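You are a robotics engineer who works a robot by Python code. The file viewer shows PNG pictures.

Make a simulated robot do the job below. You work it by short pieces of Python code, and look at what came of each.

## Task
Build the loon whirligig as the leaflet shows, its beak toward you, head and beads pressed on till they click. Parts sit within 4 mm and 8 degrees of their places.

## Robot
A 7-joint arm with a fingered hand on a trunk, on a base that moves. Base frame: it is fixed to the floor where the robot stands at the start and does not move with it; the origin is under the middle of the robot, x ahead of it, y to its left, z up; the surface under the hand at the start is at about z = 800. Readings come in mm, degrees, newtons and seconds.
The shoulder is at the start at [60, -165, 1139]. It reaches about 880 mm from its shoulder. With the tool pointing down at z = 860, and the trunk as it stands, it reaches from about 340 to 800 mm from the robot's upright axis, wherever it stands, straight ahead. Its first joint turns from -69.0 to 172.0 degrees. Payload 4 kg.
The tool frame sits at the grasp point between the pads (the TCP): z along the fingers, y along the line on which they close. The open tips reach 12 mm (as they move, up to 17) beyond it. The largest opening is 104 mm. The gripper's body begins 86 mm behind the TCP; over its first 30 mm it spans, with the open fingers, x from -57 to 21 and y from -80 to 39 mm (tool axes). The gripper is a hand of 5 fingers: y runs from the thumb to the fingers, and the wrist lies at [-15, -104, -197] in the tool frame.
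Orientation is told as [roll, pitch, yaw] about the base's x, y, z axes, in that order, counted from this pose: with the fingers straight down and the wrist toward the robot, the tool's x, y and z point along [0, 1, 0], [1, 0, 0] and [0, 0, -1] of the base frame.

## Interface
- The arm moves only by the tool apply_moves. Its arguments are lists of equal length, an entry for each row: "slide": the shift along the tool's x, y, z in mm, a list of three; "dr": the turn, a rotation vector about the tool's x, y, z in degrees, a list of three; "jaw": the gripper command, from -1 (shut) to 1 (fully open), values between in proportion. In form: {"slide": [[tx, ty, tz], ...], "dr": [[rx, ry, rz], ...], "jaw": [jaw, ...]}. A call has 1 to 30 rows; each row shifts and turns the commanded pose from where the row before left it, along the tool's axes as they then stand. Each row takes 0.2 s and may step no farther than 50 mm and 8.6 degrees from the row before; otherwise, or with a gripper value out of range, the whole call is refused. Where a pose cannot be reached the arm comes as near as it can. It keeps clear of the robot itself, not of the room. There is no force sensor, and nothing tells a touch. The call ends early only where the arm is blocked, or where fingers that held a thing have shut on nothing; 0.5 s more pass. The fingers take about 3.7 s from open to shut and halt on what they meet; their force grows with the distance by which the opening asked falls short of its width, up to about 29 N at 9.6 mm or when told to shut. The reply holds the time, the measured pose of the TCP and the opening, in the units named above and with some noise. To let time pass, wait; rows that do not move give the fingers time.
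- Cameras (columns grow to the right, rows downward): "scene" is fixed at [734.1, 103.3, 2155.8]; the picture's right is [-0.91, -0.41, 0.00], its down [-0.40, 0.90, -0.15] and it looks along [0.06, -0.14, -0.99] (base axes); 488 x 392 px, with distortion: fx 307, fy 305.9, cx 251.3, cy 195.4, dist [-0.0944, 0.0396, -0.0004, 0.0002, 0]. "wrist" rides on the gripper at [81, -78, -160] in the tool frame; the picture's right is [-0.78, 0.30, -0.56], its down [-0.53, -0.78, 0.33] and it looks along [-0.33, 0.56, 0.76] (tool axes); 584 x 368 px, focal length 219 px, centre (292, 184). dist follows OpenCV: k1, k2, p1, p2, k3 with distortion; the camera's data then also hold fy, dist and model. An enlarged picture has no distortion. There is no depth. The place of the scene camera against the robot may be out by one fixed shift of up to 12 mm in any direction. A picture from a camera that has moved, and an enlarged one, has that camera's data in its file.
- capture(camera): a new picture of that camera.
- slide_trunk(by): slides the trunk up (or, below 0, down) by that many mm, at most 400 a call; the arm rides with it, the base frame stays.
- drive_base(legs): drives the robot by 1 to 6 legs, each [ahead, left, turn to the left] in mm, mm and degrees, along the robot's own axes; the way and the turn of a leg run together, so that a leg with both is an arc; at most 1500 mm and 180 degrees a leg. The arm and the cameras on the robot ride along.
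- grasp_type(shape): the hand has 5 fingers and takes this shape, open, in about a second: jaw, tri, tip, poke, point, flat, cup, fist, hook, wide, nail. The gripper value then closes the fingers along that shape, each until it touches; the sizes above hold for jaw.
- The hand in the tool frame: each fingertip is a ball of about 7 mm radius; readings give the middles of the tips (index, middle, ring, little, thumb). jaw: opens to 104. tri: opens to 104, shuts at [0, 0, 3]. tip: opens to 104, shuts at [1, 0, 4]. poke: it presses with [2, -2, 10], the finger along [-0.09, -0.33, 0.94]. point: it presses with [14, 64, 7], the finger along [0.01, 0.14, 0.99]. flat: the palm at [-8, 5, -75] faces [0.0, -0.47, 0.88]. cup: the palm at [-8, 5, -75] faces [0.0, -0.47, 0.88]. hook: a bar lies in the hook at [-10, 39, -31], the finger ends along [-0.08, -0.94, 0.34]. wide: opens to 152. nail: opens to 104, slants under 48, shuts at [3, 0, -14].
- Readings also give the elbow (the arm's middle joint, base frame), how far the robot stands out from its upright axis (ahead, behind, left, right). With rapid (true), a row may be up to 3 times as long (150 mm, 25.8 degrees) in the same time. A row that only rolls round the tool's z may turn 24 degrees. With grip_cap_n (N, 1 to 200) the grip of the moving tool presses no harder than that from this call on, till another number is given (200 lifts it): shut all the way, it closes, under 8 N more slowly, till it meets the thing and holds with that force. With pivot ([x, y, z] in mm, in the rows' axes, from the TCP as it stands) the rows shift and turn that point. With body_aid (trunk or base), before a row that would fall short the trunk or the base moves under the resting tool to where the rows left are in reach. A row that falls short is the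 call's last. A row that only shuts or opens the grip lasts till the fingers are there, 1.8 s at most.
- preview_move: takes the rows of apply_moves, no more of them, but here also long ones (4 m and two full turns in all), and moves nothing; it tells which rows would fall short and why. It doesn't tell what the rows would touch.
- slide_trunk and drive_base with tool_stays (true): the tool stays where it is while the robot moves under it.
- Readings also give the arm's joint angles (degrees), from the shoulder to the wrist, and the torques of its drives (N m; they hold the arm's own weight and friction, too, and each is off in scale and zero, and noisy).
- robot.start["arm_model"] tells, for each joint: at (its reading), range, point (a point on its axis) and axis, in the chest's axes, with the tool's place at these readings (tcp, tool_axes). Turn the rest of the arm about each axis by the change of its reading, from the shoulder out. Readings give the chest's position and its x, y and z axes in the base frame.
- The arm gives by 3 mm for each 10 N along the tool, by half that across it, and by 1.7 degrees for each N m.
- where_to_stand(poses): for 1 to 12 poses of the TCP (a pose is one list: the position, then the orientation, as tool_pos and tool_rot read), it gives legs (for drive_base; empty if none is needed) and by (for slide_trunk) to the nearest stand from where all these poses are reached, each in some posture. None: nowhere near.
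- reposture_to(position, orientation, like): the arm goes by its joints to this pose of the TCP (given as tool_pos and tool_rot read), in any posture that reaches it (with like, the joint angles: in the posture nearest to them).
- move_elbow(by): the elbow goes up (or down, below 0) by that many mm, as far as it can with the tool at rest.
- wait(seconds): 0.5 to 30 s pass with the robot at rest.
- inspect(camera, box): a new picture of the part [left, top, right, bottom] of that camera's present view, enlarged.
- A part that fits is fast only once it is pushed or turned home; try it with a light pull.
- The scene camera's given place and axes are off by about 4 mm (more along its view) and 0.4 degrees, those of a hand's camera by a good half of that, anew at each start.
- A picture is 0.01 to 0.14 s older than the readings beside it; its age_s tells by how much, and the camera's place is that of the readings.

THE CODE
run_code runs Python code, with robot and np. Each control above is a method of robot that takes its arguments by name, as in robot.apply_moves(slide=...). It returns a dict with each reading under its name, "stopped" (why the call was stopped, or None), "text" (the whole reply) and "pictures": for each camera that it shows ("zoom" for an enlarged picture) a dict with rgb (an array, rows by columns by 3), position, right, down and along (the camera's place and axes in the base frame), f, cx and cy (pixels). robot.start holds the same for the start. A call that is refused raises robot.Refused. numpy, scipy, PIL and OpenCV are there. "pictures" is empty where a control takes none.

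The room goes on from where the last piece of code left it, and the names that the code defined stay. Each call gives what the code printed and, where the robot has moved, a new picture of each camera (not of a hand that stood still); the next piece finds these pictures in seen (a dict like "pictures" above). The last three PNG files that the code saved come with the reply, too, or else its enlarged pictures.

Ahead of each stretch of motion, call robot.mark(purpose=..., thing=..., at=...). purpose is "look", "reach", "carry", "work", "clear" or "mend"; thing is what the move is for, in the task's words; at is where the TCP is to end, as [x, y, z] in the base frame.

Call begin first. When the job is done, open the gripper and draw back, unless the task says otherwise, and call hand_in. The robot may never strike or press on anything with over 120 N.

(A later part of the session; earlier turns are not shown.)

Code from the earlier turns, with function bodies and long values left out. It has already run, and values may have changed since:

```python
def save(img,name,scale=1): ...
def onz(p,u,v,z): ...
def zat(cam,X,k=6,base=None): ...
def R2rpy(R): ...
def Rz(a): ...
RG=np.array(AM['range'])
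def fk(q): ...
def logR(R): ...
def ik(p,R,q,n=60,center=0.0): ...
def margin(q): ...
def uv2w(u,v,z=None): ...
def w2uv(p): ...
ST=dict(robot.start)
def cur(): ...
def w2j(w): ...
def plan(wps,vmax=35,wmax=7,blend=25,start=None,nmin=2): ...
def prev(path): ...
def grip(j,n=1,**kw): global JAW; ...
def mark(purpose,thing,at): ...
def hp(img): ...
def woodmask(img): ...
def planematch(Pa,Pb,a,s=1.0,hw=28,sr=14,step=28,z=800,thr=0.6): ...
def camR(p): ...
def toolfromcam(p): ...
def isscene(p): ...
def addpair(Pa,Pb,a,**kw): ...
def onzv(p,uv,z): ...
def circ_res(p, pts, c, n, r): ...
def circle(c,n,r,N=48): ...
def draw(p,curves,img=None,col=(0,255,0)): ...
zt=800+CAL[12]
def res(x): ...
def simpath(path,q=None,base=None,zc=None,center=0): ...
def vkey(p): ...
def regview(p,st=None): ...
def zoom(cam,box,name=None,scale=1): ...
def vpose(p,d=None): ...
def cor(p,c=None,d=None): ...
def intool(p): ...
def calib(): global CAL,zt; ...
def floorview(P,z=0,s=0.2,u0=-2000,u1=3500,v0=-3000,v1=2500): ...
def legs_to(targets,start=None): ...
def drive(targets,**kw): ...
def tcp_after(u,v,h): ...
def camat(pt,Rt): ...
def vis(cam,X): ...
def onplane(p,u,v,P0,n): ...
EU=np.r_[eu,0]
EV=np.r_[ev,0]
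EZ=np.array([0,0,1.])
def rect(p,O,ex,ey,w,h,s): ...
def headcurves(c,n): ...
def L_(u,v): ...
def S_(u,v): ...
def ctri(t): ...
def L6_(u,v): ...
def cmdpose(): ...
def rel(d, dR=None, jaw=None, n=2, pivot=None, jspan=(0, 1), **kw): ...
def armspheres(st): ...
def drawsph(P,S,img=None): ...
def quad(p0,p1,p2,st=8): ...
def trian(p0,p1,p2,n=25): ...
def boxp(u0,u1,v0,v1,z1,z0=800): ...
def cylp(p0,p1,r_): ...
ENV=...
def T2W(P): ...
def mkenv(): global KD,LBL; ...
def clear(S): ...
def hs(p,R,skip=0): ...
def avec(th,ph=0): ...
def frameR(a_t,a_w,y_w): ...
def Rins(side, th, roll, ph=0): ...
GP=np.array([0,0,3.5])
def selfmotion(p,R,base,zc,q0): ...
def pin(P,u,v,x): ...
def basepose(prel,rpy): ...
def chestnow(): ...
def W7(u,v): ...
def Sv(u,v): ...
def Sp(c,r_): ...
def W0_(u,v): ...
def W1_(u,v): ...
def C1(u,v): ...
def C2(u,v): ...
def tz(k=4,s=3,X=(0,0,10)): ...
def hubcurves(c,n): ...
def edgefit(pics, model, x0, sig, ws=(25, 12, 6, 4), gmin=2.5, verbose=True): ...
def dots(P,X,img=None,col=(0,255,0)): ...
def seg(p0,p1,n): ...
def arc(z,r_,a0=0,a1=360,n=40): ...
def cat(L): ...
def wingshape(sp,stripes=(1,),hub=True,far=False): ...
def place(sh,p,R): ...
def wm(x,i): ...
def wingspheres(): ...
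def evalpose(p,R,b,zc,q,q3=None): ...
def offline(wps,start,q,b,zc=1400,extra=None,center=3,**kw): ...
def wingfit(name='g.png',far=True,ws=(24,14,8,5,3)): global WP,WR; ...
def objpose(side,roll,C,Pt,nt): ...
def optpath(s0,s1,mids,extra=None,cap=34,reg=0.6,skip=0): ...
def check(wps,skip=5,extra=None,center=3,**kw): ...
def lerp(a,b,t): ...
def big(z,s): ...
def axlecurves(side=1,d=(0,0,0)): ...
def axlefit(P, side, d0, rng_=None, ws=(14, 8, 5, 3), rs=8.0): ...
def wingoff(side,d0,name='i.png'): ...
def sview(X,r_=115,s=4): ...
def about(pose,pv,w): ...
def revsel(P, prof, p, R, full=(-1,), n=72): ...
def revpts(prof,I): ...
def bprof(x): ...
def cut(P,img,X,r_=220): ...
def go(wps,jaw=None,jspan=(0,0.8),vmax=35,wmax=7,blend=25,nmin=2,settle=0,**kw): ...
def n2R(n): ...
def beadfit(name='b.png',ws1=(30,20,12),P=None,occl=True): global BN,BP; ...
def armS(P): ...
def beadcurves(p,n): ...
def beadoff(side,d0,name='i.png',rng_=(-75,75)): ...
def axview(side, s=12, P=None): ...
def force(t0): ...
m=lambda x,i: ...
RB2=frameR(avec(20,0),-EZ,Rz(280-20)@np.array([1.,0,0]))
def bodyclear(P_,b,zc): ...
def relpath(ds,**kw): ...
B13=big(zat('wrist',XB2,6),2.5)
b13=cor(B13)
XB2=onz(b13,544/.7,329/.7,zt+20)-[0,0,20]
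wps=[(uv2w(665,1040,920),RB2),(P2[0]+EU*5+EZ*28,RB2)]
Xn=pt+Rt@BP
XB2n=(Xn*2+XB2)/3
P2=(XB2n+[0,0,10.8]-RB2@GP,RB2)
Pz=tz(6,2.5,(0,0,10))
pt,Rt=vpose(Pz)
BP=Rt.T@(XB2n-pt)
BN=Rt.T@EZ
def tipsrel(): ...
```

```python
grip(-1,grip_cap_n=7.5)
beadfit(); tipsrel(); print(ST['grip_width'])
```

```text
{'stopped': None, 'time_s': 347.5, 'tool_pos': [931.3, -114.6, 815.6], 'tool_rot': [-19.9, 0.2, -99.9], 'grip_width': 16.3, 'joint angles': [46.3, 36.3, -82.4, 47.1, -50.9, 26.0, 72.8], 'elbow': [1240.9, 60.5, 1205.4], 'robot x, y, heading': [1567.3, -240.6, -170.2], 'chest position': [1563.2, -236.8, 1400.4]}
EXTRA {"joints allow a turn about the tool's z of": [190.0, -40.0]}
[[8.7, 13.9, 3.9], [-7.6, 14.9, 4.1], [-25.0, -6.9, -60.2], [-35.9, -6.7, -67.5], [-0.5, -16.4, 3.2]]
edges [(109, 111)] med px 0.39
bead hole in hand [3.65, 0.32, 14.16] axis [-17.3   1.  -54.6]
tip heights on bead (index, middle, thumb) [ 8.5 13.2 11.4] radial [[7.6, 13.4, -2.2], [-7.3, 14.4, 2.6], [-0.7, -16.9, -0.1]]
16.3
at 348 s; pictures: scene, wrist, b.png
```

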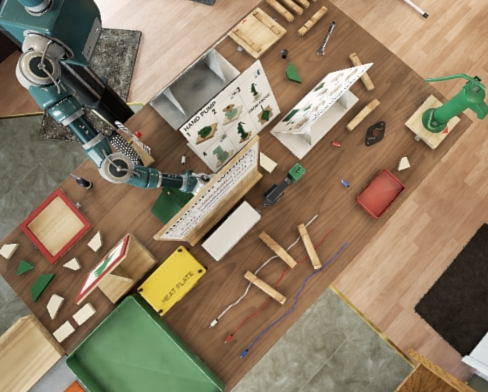

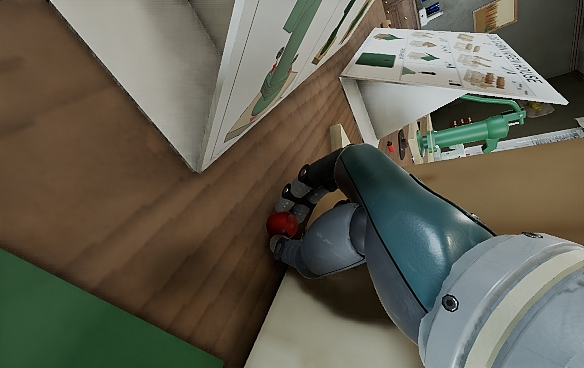

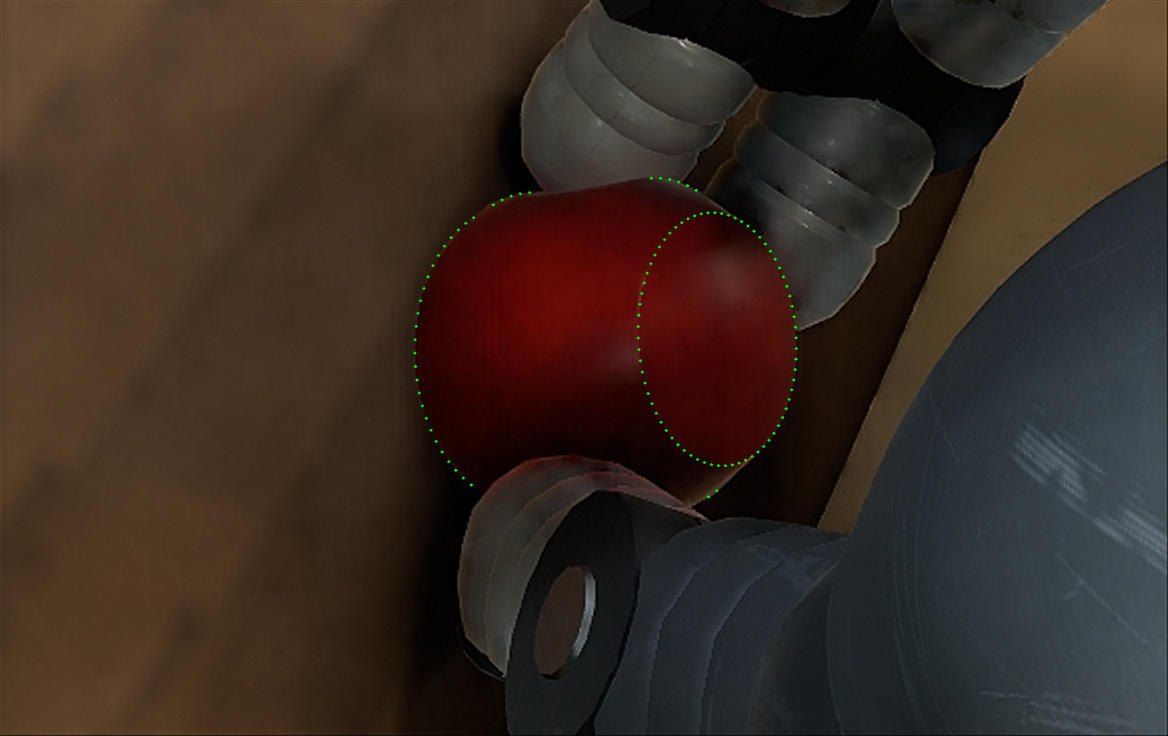

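```python
p,R=cur()
wps=[(uv2w(632,1028,840),RB2),(uv2w(665,1040,920),RB2),(uv2w(750,1090,1140),RB2)]
check(wps,center=0)
print(ENV.keys())
for SAx in [(1510,1340,160),(1540,1300,160)]:
    print(legs_to([SAx]))
```

```text
13 rows: every row is in reach
hand [11, 17, 27, 39, 51, 62, 74, 85, 94, 99, 105, 113, 118] (11.7, 9, 'brood')
arm (63.1, 0, 'brood') margin,joint,row (11, 3, 7) q end [ 119.    82.3 -132.9  125.7  -92.9   34.4  144.1]
dict_keys(['table', 'leaf', 'pleaf', 'cleaf', 'brood', 'roof', 'loon', 'axle', 'sample', 'frame', 'head', 'fan', 'probe', 'thermo', 'heat', 'bin', 'gable', 'log1', 'log2', 'tray', 'pump', 'wingL', 'beadL', 'wingR'])
[[-289.8, -145.0, -29.8]]
[[-308.7, -98.1, -29.8]]
at 348 s; pictures: scene, wrist
```

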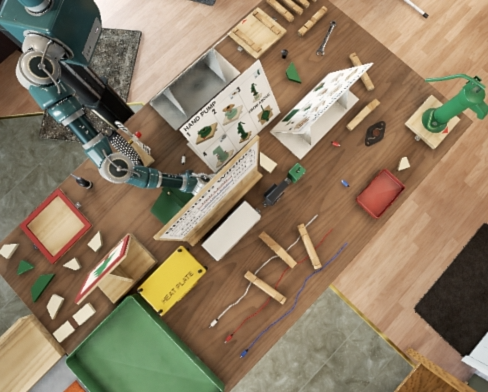

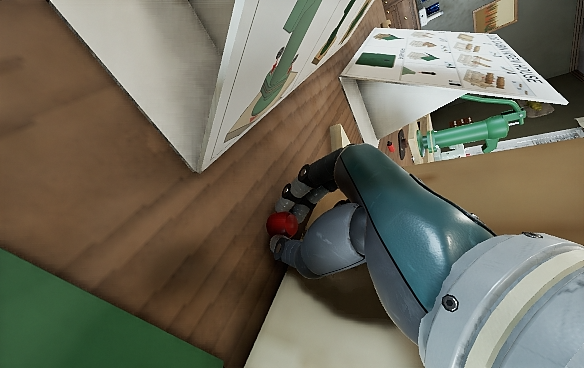

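```python
mark('carry','right bead',uv2w(1019,1360,961))
go(wps)
beadfit(); tipsrel()
def drivecheck(tg,n=12):
    x,y,h=ST['robot x, y, heading']; p,R=cur(); q=np.array(ST['joint angles'],float); c,Rc=chestnow()
    S=np.vstack([hs(p,R,0),armS(c+fk(q)[2]@Rc.T)]); L=legs_to([tg])[0]; o=[]
    for s in np.linspace(0,1,n):
        th=np.radians(L[2]*s); d=np.array(L[:2])*s
        if abs(th)>1e-4: d=Rz(L[2]*s/2)[:2,:2]@d*np.sin(th/2)/(th/2)
        b=np.r_[np.array([x,y])+Rz(h)[:2,:2]@d,0]
        o.append(clear(np.c_[b+(S[:,:3]-[x,y,0])@Rz(L[2]*s).T,S[:,3]]))
    print(o, 'tcp after',w2uv(tcp_after(*tg)))
drivecheck((1510,1340,160)); drivecheck((1540,1300,160))
```

```text
{'stopped': None, 'time_s': 351.3, 'tool_pos': [1065.5, -96.3, 1139.3], 'tool_rot': [-20.0, 0.2, -99.9], 'grip_width': 15.7, 'joint angles': [100.6, 79.8, -115.2, 121.7, -92.5, 35.5, 143.2], 'elbow': [1343.8, 227.8, 1407.8], 'robot x, y, heading': [1567.3, -240.6, -170.2], 'chest position': [1563.9, -235.1, 1402.4]}
EXTRA {"joints allow a turn about the tool's z of": [10.0, -260.0]}
tool uv [ 749.4 1090.8 1139.3] err uv [-0.6  0.8 -0.7] rot err [0.2 0.  0.1]
edges [(109, 112)] med px 0.35
bead hole in hand [3.71, 0.31, 14.49] axis [-17.1   0.1 -54.7]
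tip heights on bead (index, middle, thumb) [ 8.6 14.2 12. ] radial [[7.6, 13.6, -2.4], [-9.3, 13.9, 2.9], [-0.6, -16.7, 0.2]]
[(110.8, 3, 'pleaf'), (115.0, 3, 'pleaf'), (135.8, 3, 'pleaf'), (143.6, 0, 'loon'), (131.0, 0, 'loon'), (122.4, 0, 'wingR'), (108.8, 0, 'wingR'), (111.8, 0, 'wingR'), (127.1, 3, 'wingR'), (152.7, 3, 'wingR'), (183.9, 3, 'wingR'), (214.8, 6, 'wingR')] tcp after [1039.8 1567.  1139.3]
[(110.8, 3, 'pleaf'), (111.4, 3, 'pleaf'), (128.6, 3, 'pleaf'), (142.1, 0, 'loon'), (127.7, 0, 'loon'), (112.6, 0, 'wingR'), (94.5, 0, 'wingR'), (90.2, 0, 'wingR'), (102.3, 3, 'wingR'), (123.7, 3, 'wingR'), (151.9, 3, 'wingR'), (182.1, 6, 'wingR')] tcp after [1069.8 1527.  1139.3]
at 351 s; pictures: scene, wrist, b.png
```

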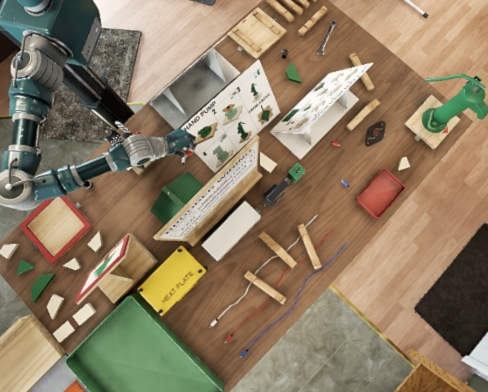

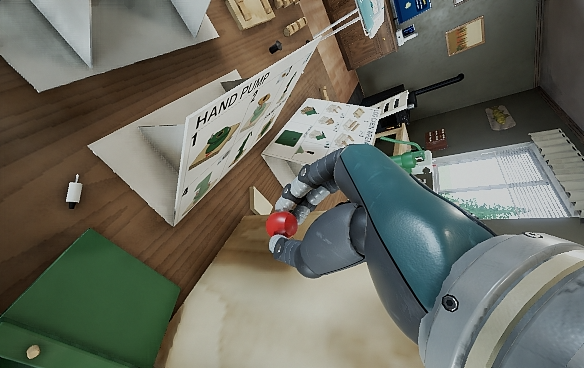

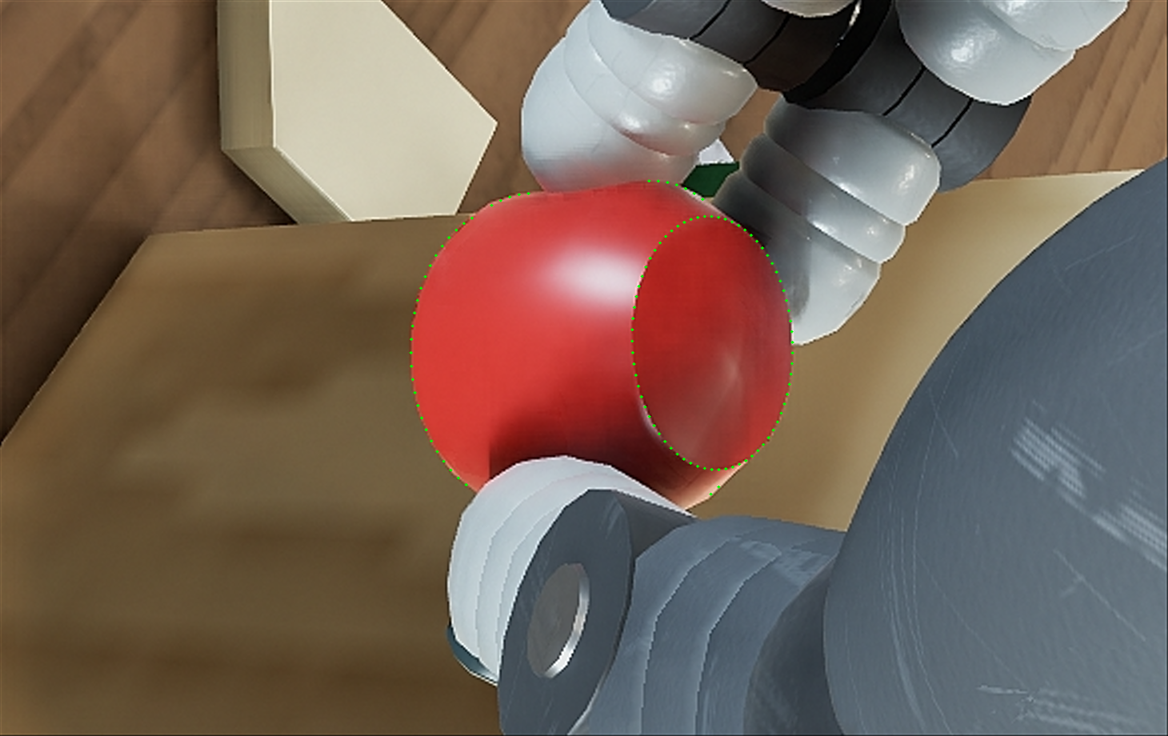

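```python
def simfrom(tg,wpsf,dz=0,center=0,verbose=True,q0=None,start=None):
    x,y,h=ST['robot x, y, heading']; p,R=cur(); c,Rc=chestnow(); M=Rz(tg[2]-h); b=np.r_[uv2w(tg[0],tg[1]),dz]
    p2=b+M@(p-[x,y,0]); R2=M@R; c2=b+M@(c-[x,y,0]); Rc2=M@Rc
    if start is not None: p2,R2=start
    path=plan(wpsf,start=(p2,R2)); q=np.array(ST['joint angles'] if q0 is None else q0,float); o=[]
    for p_,R_ in path[1:]:
        q,e=ik(Rc2.T@(p_-c2),Rc2.T@R_,q,center=center,n=15); P=c2+fk(q)[2]@Rc2.T
        o.append((clear(hs(p_,R_,5)),clear(armS(P)),(round(margin(q)),int(np.argmin(np.minimum(q-RG[:,0],RG[:,1]-q)))+1,len(o)),e))
    if verbose: print(tg,dz,'rows',len(o),'hand',min(x[0] for x in o),'arm',min(x[1] for x in o),'marg',min(x[2] for x in o),'err',round(max(x[3] for x in o),1),'q',q,'elbow',w2uv(P[3]))
    return q,path[-1]
print(RG.T)
for roll in (0,20,40):
    pB,RB=objpose(-1,roll,uv2w(1019.4,1254+82+12,961),BP,BN)
    print('roll',roll,'rpy',R2rpy(RB),'wrist',w2uv(pB+RB@[-15,-104,-197]),'cam',w2uv(pB+RB@[81,-78,-160]))
    for tg in [(1510,1340,160),(1540,1300,160),(1540,1300,165),(1520,1320,170)]:
        for dz in (0,):
            simfrom(tg,[(pB+EV*60+EZ*5,RB),(pB,RB)],dz,center=1)
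```

```text
[[ -66.  -23. -147.    2. -164. -115. -172.]
 [ 170.  147.  147.  144.  164.  115.  172.]]
roll 0 rpy [ 72.6   0.  159.8] wrist [1124.1 1555.2 1006.4] cam [1098.  1491.2 1087. ]
(1510, 1340, 160) 0 rows 20 hand (42.7, 13, 'axle') arm (132.4, 0, 'head') marg (19, 4, 0) err 0.0 q [ 20.9  45.8 -63.4  89.4  14.1  14.9 105.4] elbow [1333.  1740.1 1165.4]
(1540, 1300, 160) 0 rows 20 hand (42.7, 13, 'axle') arm (134.5, 0, 'head') marg (20, 4, 0) err 0.0 q [ 30.2  48.7 -72.7  82.9  20.7  22.  105.9] elbow [1334.6 1711.6 1191.8]
(1540, 1300, 165) 0 rows 20 hand (42.7, 13, 'axle') arm (136.4, 0, 'head') marg (20, 4, 0) err 0.0 q [ 28.9  54.1 -74.5  85.1  35.3  24.5  94.3] elbow [1314.  1715.2 1210. ]
(1520, 1320, 170) 0 rows 21 hand (42.7, 13, 'axle') arm (138.0, 0, 'head') marg (19, 4, 0) err 0.0 q [ 25.   58.9 -75.7  91.   53.7  26.6  76.7] elbow [1277.9 1734.7 1223.8]
roll 20 rpy [ 72.6  20.  159.8] wrist [1102.2 1555.2 1039.5] cam [1050.1 1491.2 1106.2]
(1510, 1340, 160) 0 rows 22 hand (42.8, 13, 'axle') arm (160.3, 0, 'head') marg (13, 7, 6) err 0.0 q [ 37.7  49.9 -82.1  92.4  -0.6   7.3 145.6] elbow [1284.3 1756.3 1211.4]
(1540, 1300, 160) 0 rows 22 hand (42.8, 13, 'axle') arm (161.9, 0, 'head') marg (19, 4, 0) err 0.0 q [ 44.2  51.2 -87.7  85.6   4.6  14.9 144.6] elbow [1299.2 1721.3 1231.3]
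(1540, 1300, 165) 0 rows 22 hand (42.8, 13, 'axle') arm (163.0, 0, 'head') marg (19, 4, 0) err 0.0 q [ 40.   56.7 -84.6  87.9  14.6  15.2 135.1] elbow [1289.2 1722.  1240.4]
(1520, 1320, 170) 0 rows 23 hand (42.8, 13, 'axle') arm (163.6, 0, 'head') marg (19, 4, 0) err 0.0 q [ 29.7  61.4 -76.3  94.2  29.8  12.4 117.9] elbow [1268.7 1741.2 1241.6]
roll 40 rpy [ 72.5  40.  159.8] wrist [1070.4 1555.2 1063.1] cam [ 998.6 1491.2 1108. ]
(1510, 1340, 160) 0 rows 23 hand (42.8, 13, 'axle') arm (187.2, 0, 'head') marg (0, 7, 7) err 0.0 q [  65.4   46.8 -115.7   91.    15.4   10.3  161.2] elbow [1208.3 1744.1 1283.3]
(1540, 1300, 160) 0 rows 23 hand (42.8, 13, 'axle') arm (187.6, 0, 'head') marg (1, 7, 9) err 0.0 q [  68.9   46.9 -119.3   83.6   13.1   18.8  165.8] elbow [1233.  1705.  1296.1]
(1540, 1300, 165) 0 rows 24 hand (42.8, 13, 'axle') arm (187.9, 0, 'head') marg (4, 7, 10) err 0.0 q [  65.6   53.9 -115.6   86.2   12.9   18.2  164.3] elbow [1229.1 1707.4 1297.2]
(1520, 1320, 170) 0 rows 24 hand (42.8, 13, 'axle') arm (188.0, 0, 'head') marg (5, 7, 9) err 0.0 q [  57.6   61.  -107.7   93.1   14.7   13.3  159.2] elbow [1212.1 1730.  1292.3]
at 351 s; pictures: none, as the robot has not moved
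```

```python
mark('carry','right bead',uv2w(1019,1360,961))
drive([(1535,1305,160)])
beadfit()
pB,RB=objpose(-1,10,uv2w(1019.4,1254+82+22,961),BP,BN)
wps=[(pB+EV*60+EZ*10,RB),(pB,RB)]
check(wps,center=0)
save(sview(uv2w(1019,1300,961),150,3.5),'s.png')
```

```text
[[-305.1, -104.2, -29.8]]
{'stopped': None, 'time_s': 354.1, 'tool_pos': [1504.8, 203.9, 1141.3], 'tool_rot': [-19.8, 0.2, -128.2], 'grip_width': 17.1, 'joint angles': [101.0, 83.3, -115.1, 123.9, -92.2, 35.7, 141.4], 'elbow': [1923.9, 354.8, 1404.5], 'robot x, y, heading': [1881.7, -160.5, 161.9], 'chest position': [1862.2, -158.1, 1404.1]}
base uv [1538.  1310.6  161.9] tool uv [1058.9 1523.5 1141.3]
edges [(112, 113)] med px 0.36
bead hole in hand [3.36, 0.21, 14.36] axis [-15.    0.2 -55.3]
21 rows: every row is in reach
hand [177, 173, 168, 162, 157, 152, 147, 143, 140, 138, 136, 135, 135, 135, 124, 111, 98, 82, 71, 61, 51] (51.1, 13, 'axle')
arm (147.8, 0, 'head') margin,joint,row (18, 4, 0) q end [ 34.8  53.6 -80.9  86.6  28.2  21.3 110.9]
Traceback (most recent call last):
  File "code93", line 7, in <module>
    save(sview(uv2w(1019,1300,961),150,3.5),'s.png')
    ~~~~^^^^^^^^^^^^^^^^^^^^^^^^^^^^^^^^^^^^^^^^^^^^
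  File "code1", line 6, in save
    im=Image.fromarray(np.asarray(img).astype(np.uint8))
                       ~~~~~~~~~~~~~~~~~~~~~~^^^^^^^^^^
TypeError: int() argument must be a string, a bytes-like object or a real number, not 'dict'
at 354 s; pictures: scene, wrist, b.png
```

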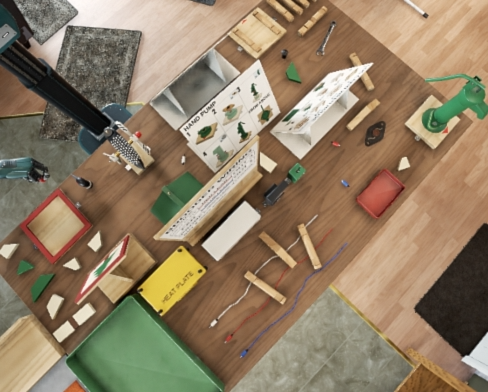

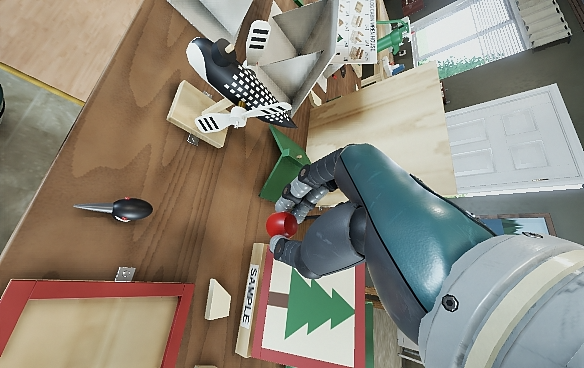

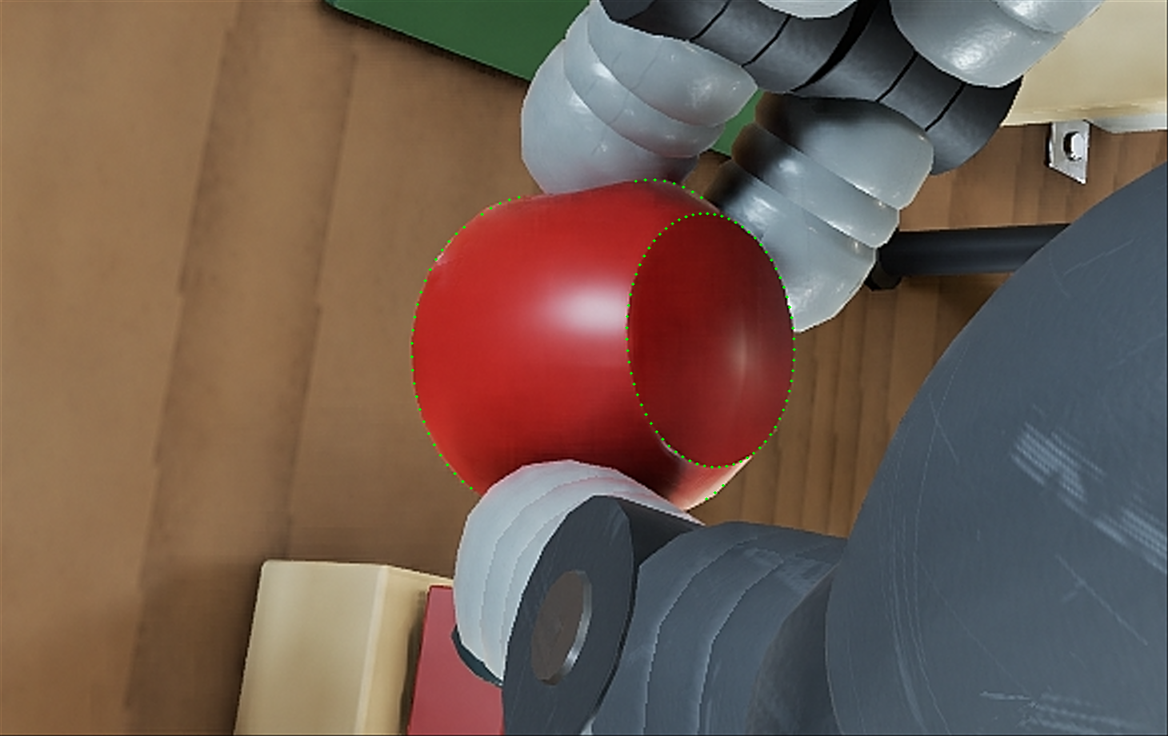

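```python
XH=uv2w(1095,1503,800.6)
H1=big(zat('wrist',XH+[20,0,45],5),2); L1=big(zat('wrist',uv2w(1040,1270,970),2.5),2)
save(draw(cor(H1),headcurves(XH,EZ)),'h.png'); save(draw(cor(L1),axlecurves(-1)),'l.png')
```

```text
at 354 s; pictures: h.png, l.png
```

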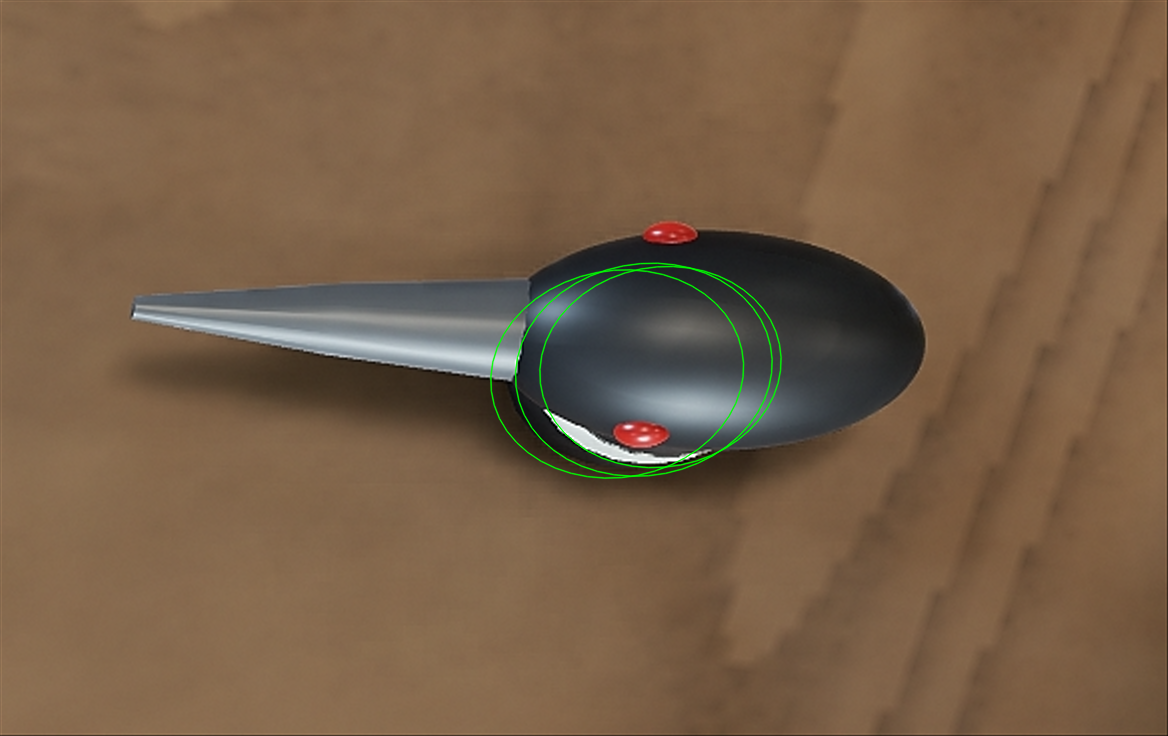

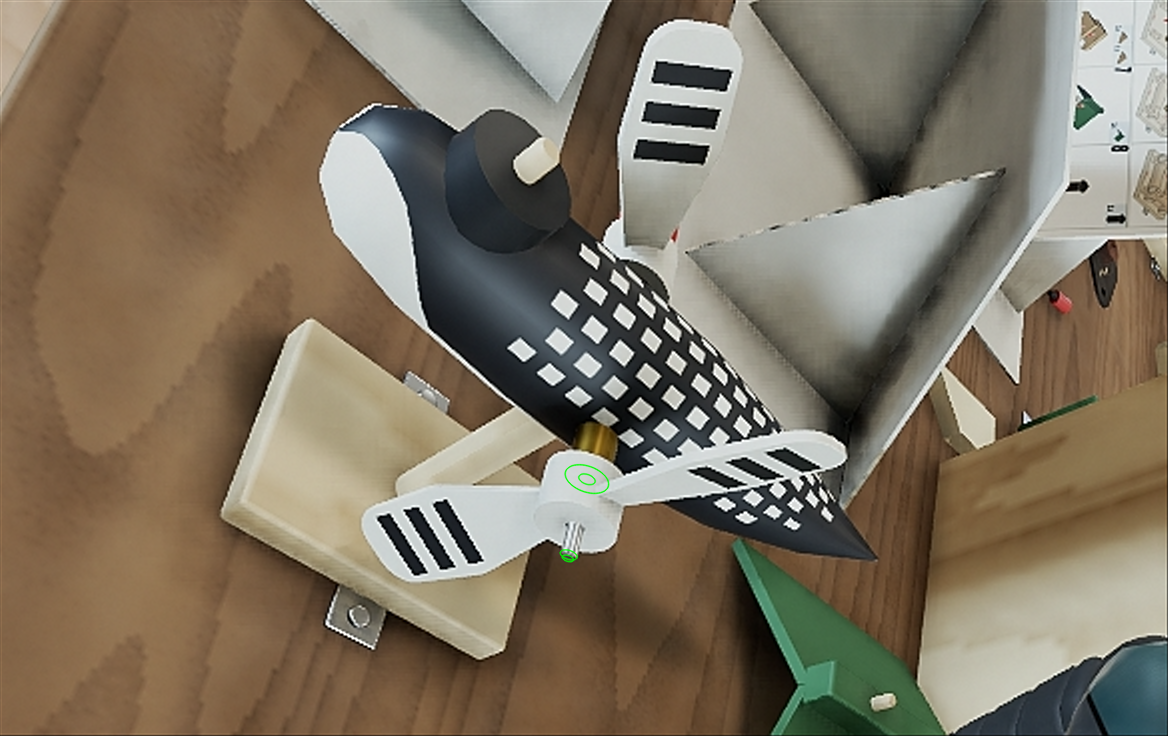

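```python
pB,RB=objpose(-1,10,uv2w(1019.4,1254+82+10,961),BP,BN)
wps=[(pB+EV*65+EZ*10,RB),(pB,RB)]
mark('carry','right bead',pB)
go(wps,settle=2)
d,off=beadoff(-1,[0,0]); tipsrel()
save(axview(-1),'a.png')
```

```text
{'stopped': None, 'time_s': 359.7, 'tool_pos': [1411.7, 65.5, 960.2], 'tool_rot': [74.5, 9.9, 159.9], 'grip_width': 17.5, 'joint angles': [31.4, 49.9, -74.5, 83.2, 15.2, 19.4, 121.7], 'elbow': [1830.6, 294.5, 1206.9], 'robot x, y, heading': [1880.5, -154.4, 162.2], 'chest position': [1864.0, -156.2, 1403.4]}
EXTRA {"joints allow a turn about the tool's z of": [50.0, -70.0]}
tool uv [1019.  1361.6  960.2] err uv [-0.6  0.9 -1.4] rot err [0.3 0.1 0.2]
edges [(110, 112)] med px 0.43
bead hole in hand [3.22, 0.21, 14.1] axis [-15.    1.2 -55.3]
edges [(60, 60)] med px 0.4
axle seen shifted [-1.68, -1.89] bead off (u,z) [0.59, 0.54] gap to tip 11.3 axis [-1.1 57.3  0.1]
tip heights on bead (index, middle, thumb) [ 8.7 13.7 11.1] radial [[7.8, 13.5, -1.8], [-8.9, 13.4, 2.7], [-0.8, -16.8, -0.1]]
red from..to [(92.4, 109.9), (92.1, 109.9), (92.1, 109.9), (91.9, 109.9)]
at 360 s; pictures: scene, wrist, b.png, i.png, a.png
```

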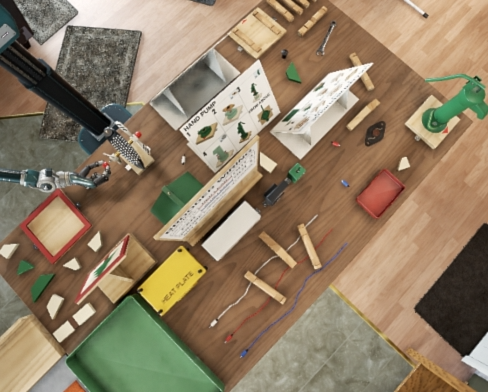

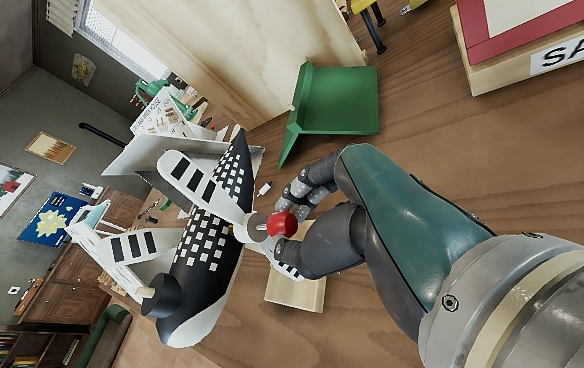

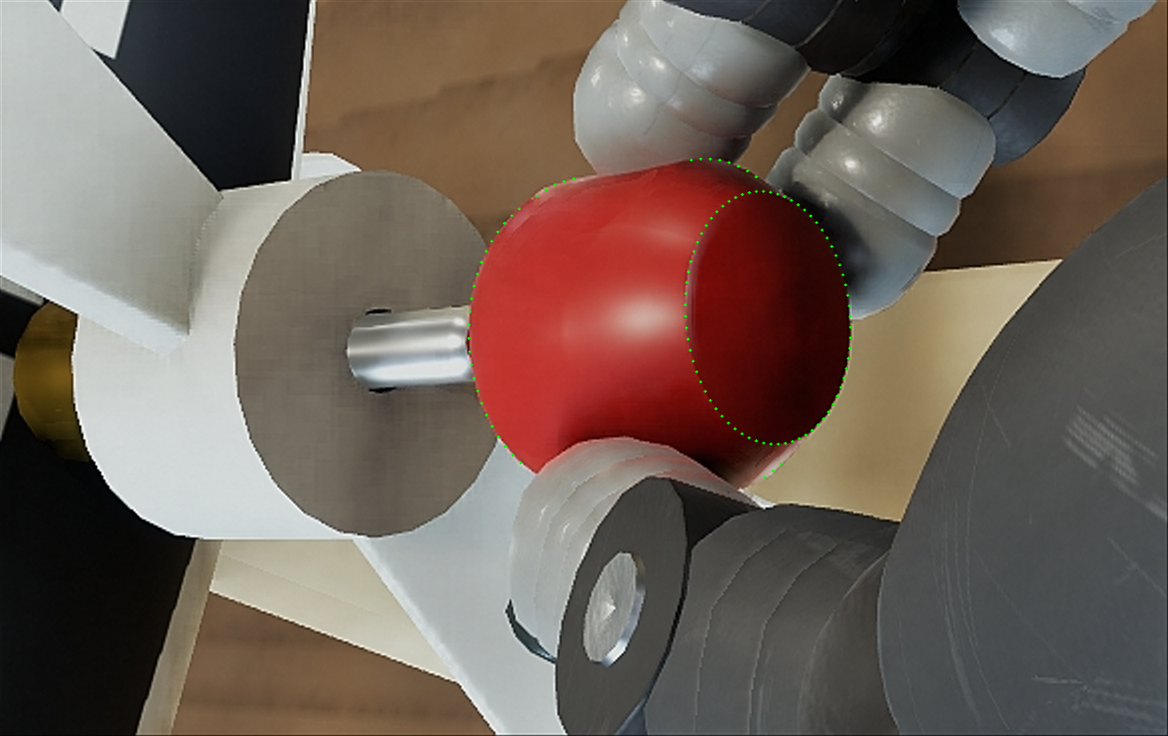

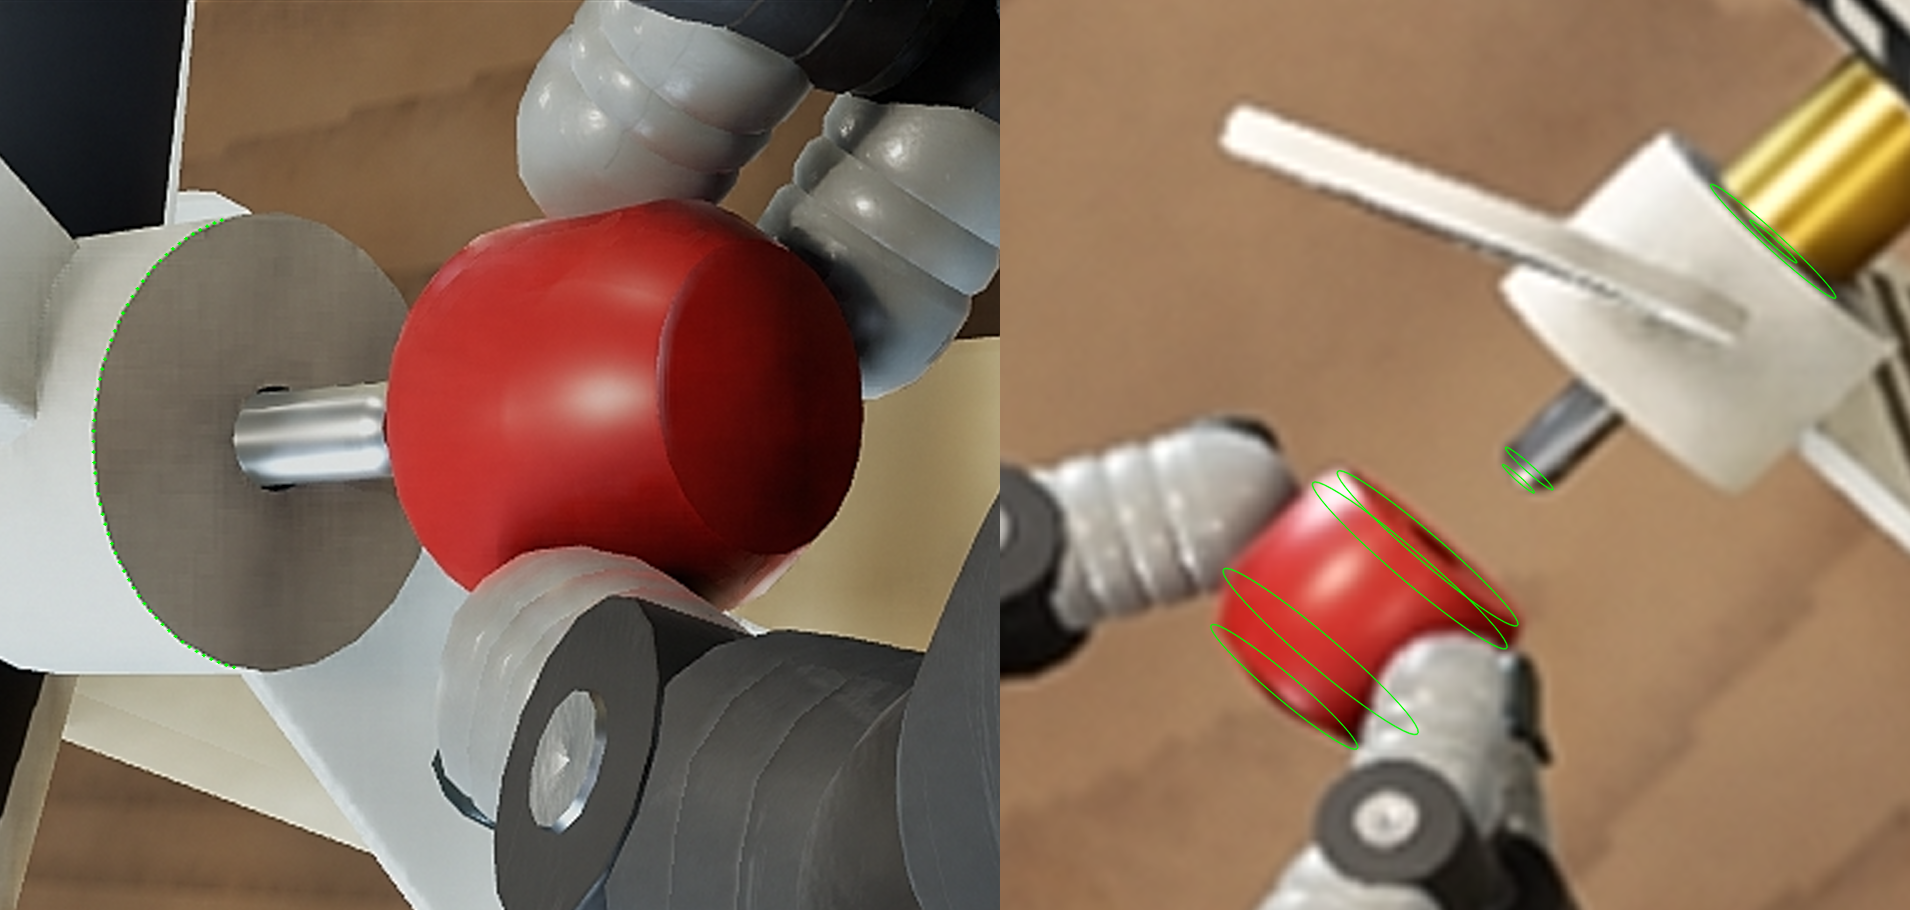

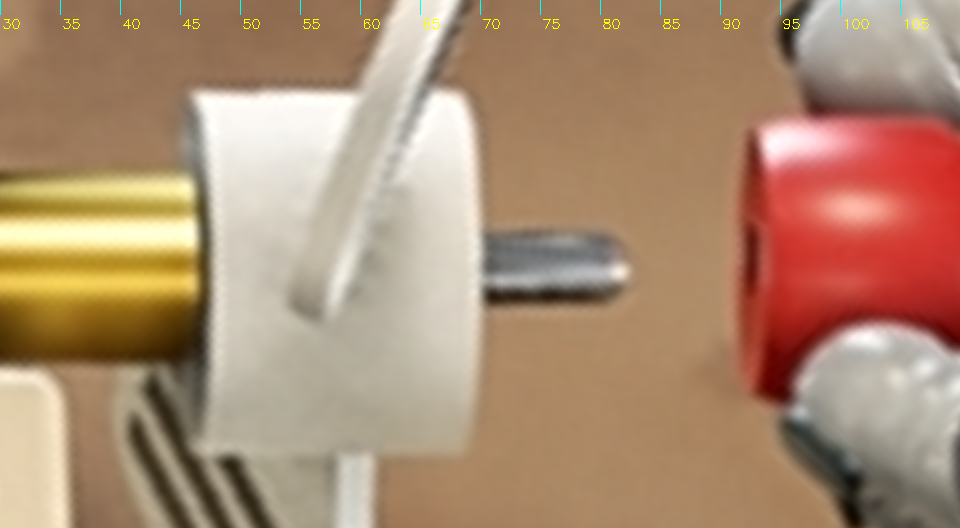

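```python
mark('carry','right bead',uv2w(1018.4,1352.5,959.7))
rel([-0.6,-9,-0.5],n=3)
d,off=beadoff(-1,d); 
save(axview(-1),'a.png')
T0=np.array(ST['joint torques']); print(T0)
```

```text
{'stopped': None, 'time_s': 360.7, 'tool_pos': [1407.6, 56.2, 960.9], 'tool_rot': [74.5, 9.9, 159.9], 'grip_width': 17.3, 'joint angles': [31.3, 48.9, -74.3, 83.4, 15.2, 18.3, 121.4], 'elbow': [1825.2, 289.7, 1202.7], 'robot x, y, heading': [1880.5, -154.5, 162.2], 'chest position': [1863.7, -156.6, 1403.4]}
EXTRA {"joints allow a turn about the tool's z of": [50.0, -70.0]}
tool uv [1018.3 1351.4  960.9] moved [ -0.7 -10.1   0.7] turned [0. 0. 0.]
edges [(108, 111)] med px 0.33
bead hole in hand [3.26, 0.19, 14.13] axis [-15.2   1.4 -55.2]
edges [(60, 60)] med px 0.47
axle seen shifted [-0.83, -0.32] bead off (u,z) [-0.34, 0.18] gap to tip 1.3 axis [-1.3 57.3 -0.2]
red from..to [(83.2, 103.5), (82.8, 104.7), (82.8, 105.5), (82.8, 104.8)]
[17.4  5.   7.   6.3  0.3  0.8 -0. ]
at 361 s; pictures: scene, wrist, b.png, i.png, a.png
```

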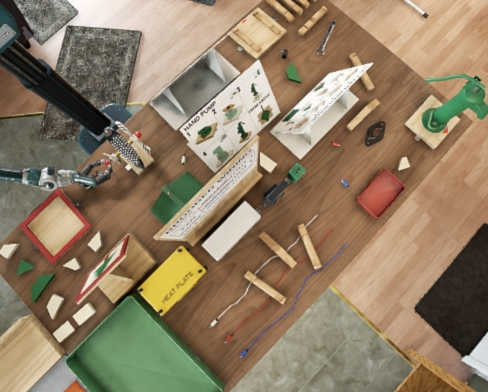

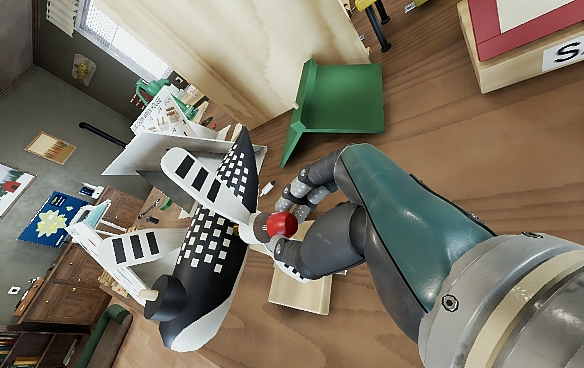

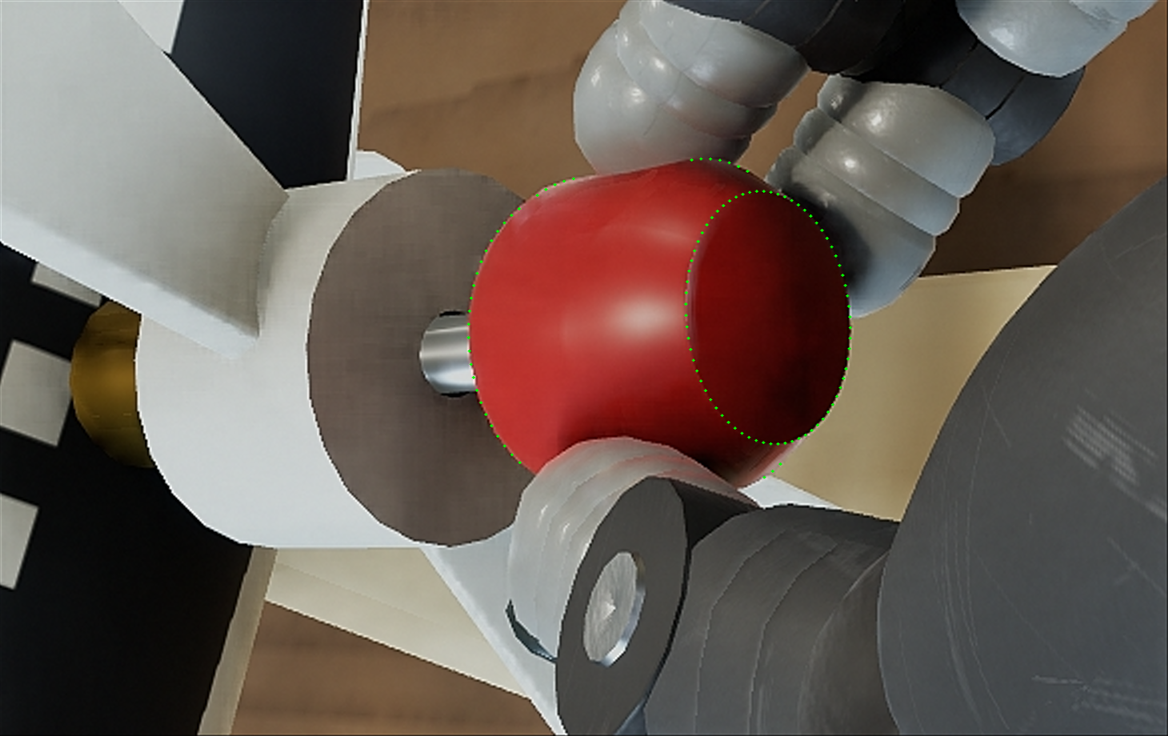

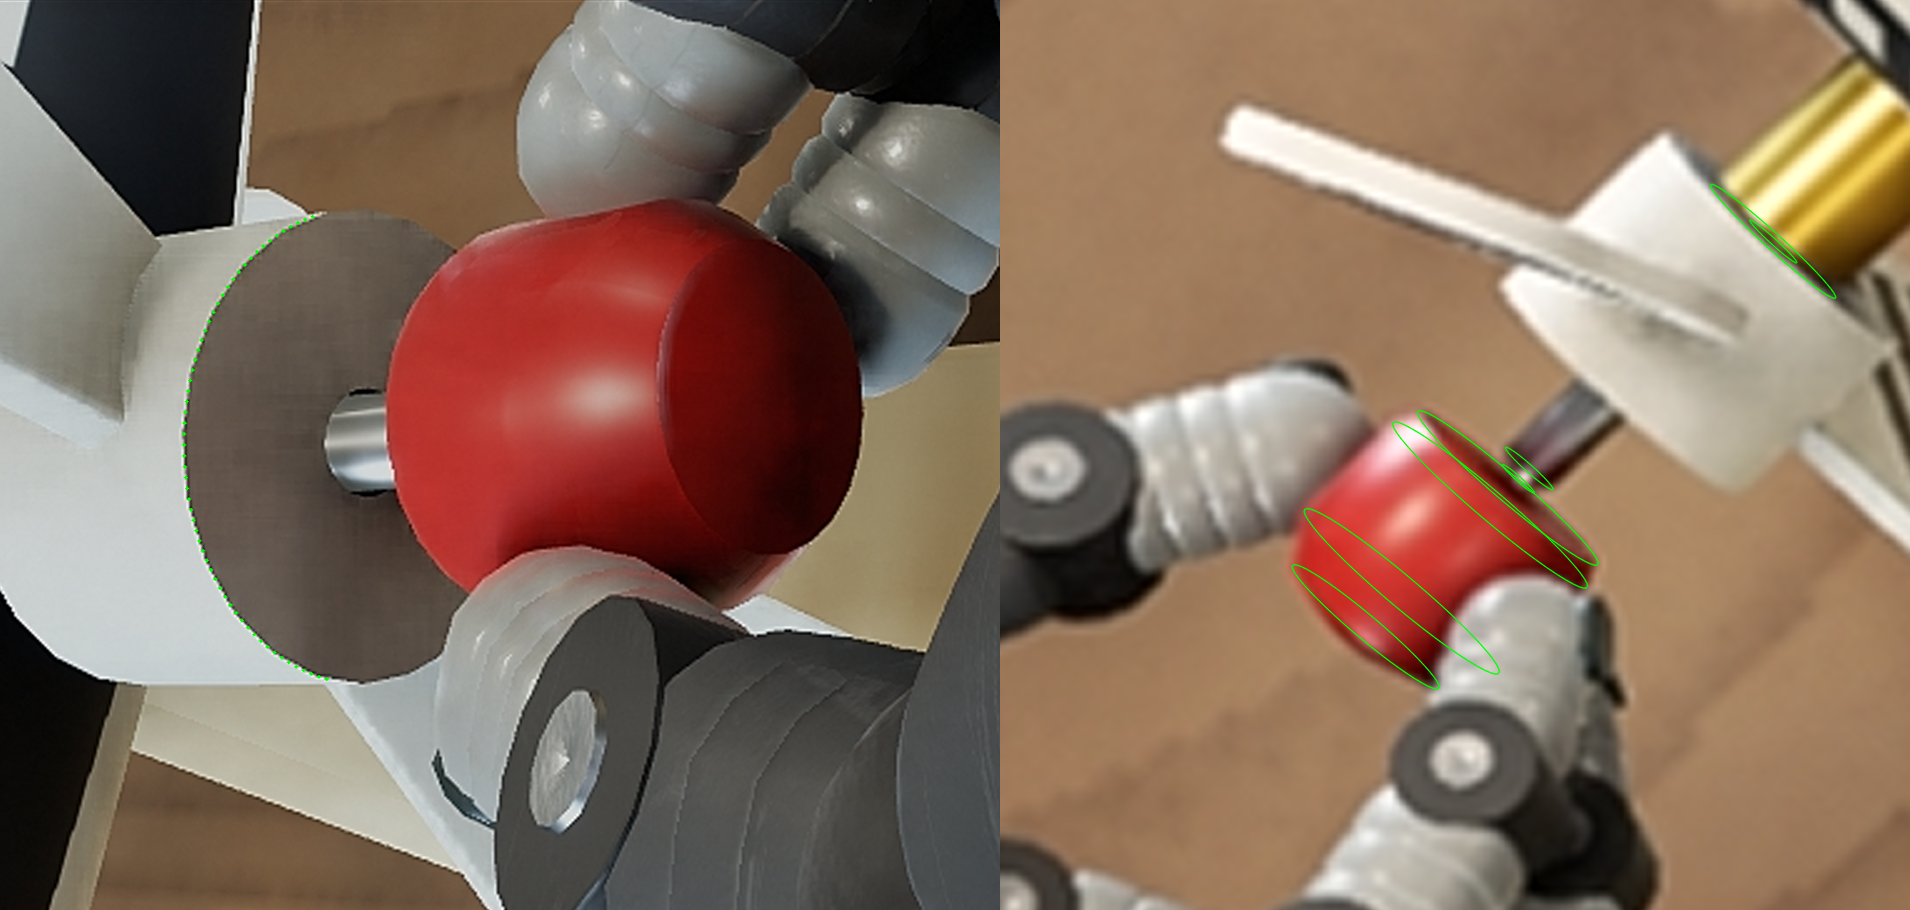

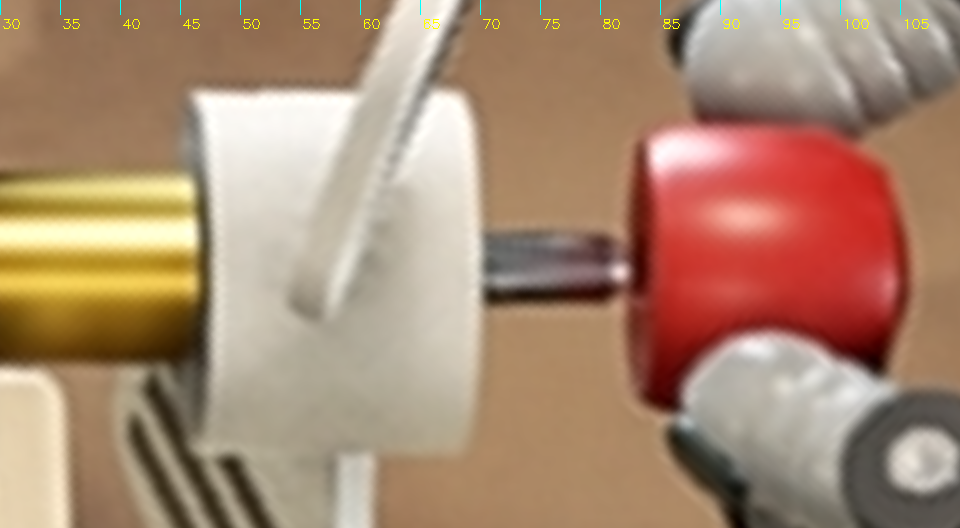

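```python
mark('work','right bead',uv2w(1018.5,1338.5,960.5))
rel([0.2,-8,0],n=4)
force(T0)
d,off=beadoff(-1,d); tipsrel()
save(axview(-1),'a.png')
```

```text
{'stopped': None, 'time_s': 361.8, 'tool_pos': [1405.4, 49.1, 960.1], 'tool_rot': [74.5, 9.9, 159.9], 'grip_width': 17.1, 'joint angles': [31.0, 48.2, -73.8, 84.0, 15.3, 17.1, 120.8], 'elbow': [1826.0, 287.8, 1198.3], 'robot x, y, heading': [1880.5, -154.4, 162.2], 'chest position': [1863.6, -156.3, 1403.4]}
EXTRA {"joints allow a turn about the tool's z of": [50.0, -70.0]}
tool uv [1018.7 1344.   960.1] moved [ 0.4 -7.4 -0.8] turned [0. 0. 0.]
push (u,v,z) N [ 1.6 -1.6  0.4]
edges [(113, 116)] med px 0.42
bead hole in hand [1.52, 0.24, 12.95] axis [ -7.    3.5 -56.8]
edges [(60, 60)] med px 0.48
axle seen shifted [-1.12, -2.17] bead off (u,z) [0.51, -0.01] gap to tip -4.7 axis [-4.8 56.6  7.7]
tip heights on bead (index, middle, thumb) [ 8.9 11.   9. ] radial [[8.3, 13.1, -0.2], [-8.2, 13.6, 1.8], [-1.6, -17.9, -0.9]]
red from..to [(85.5, 97.1), (76.7, 98.0), (75.8, 98.7), (76.6, 97.9)]
at 362 s; pictures: scene, wrist, b.png, i.png, a.png
```

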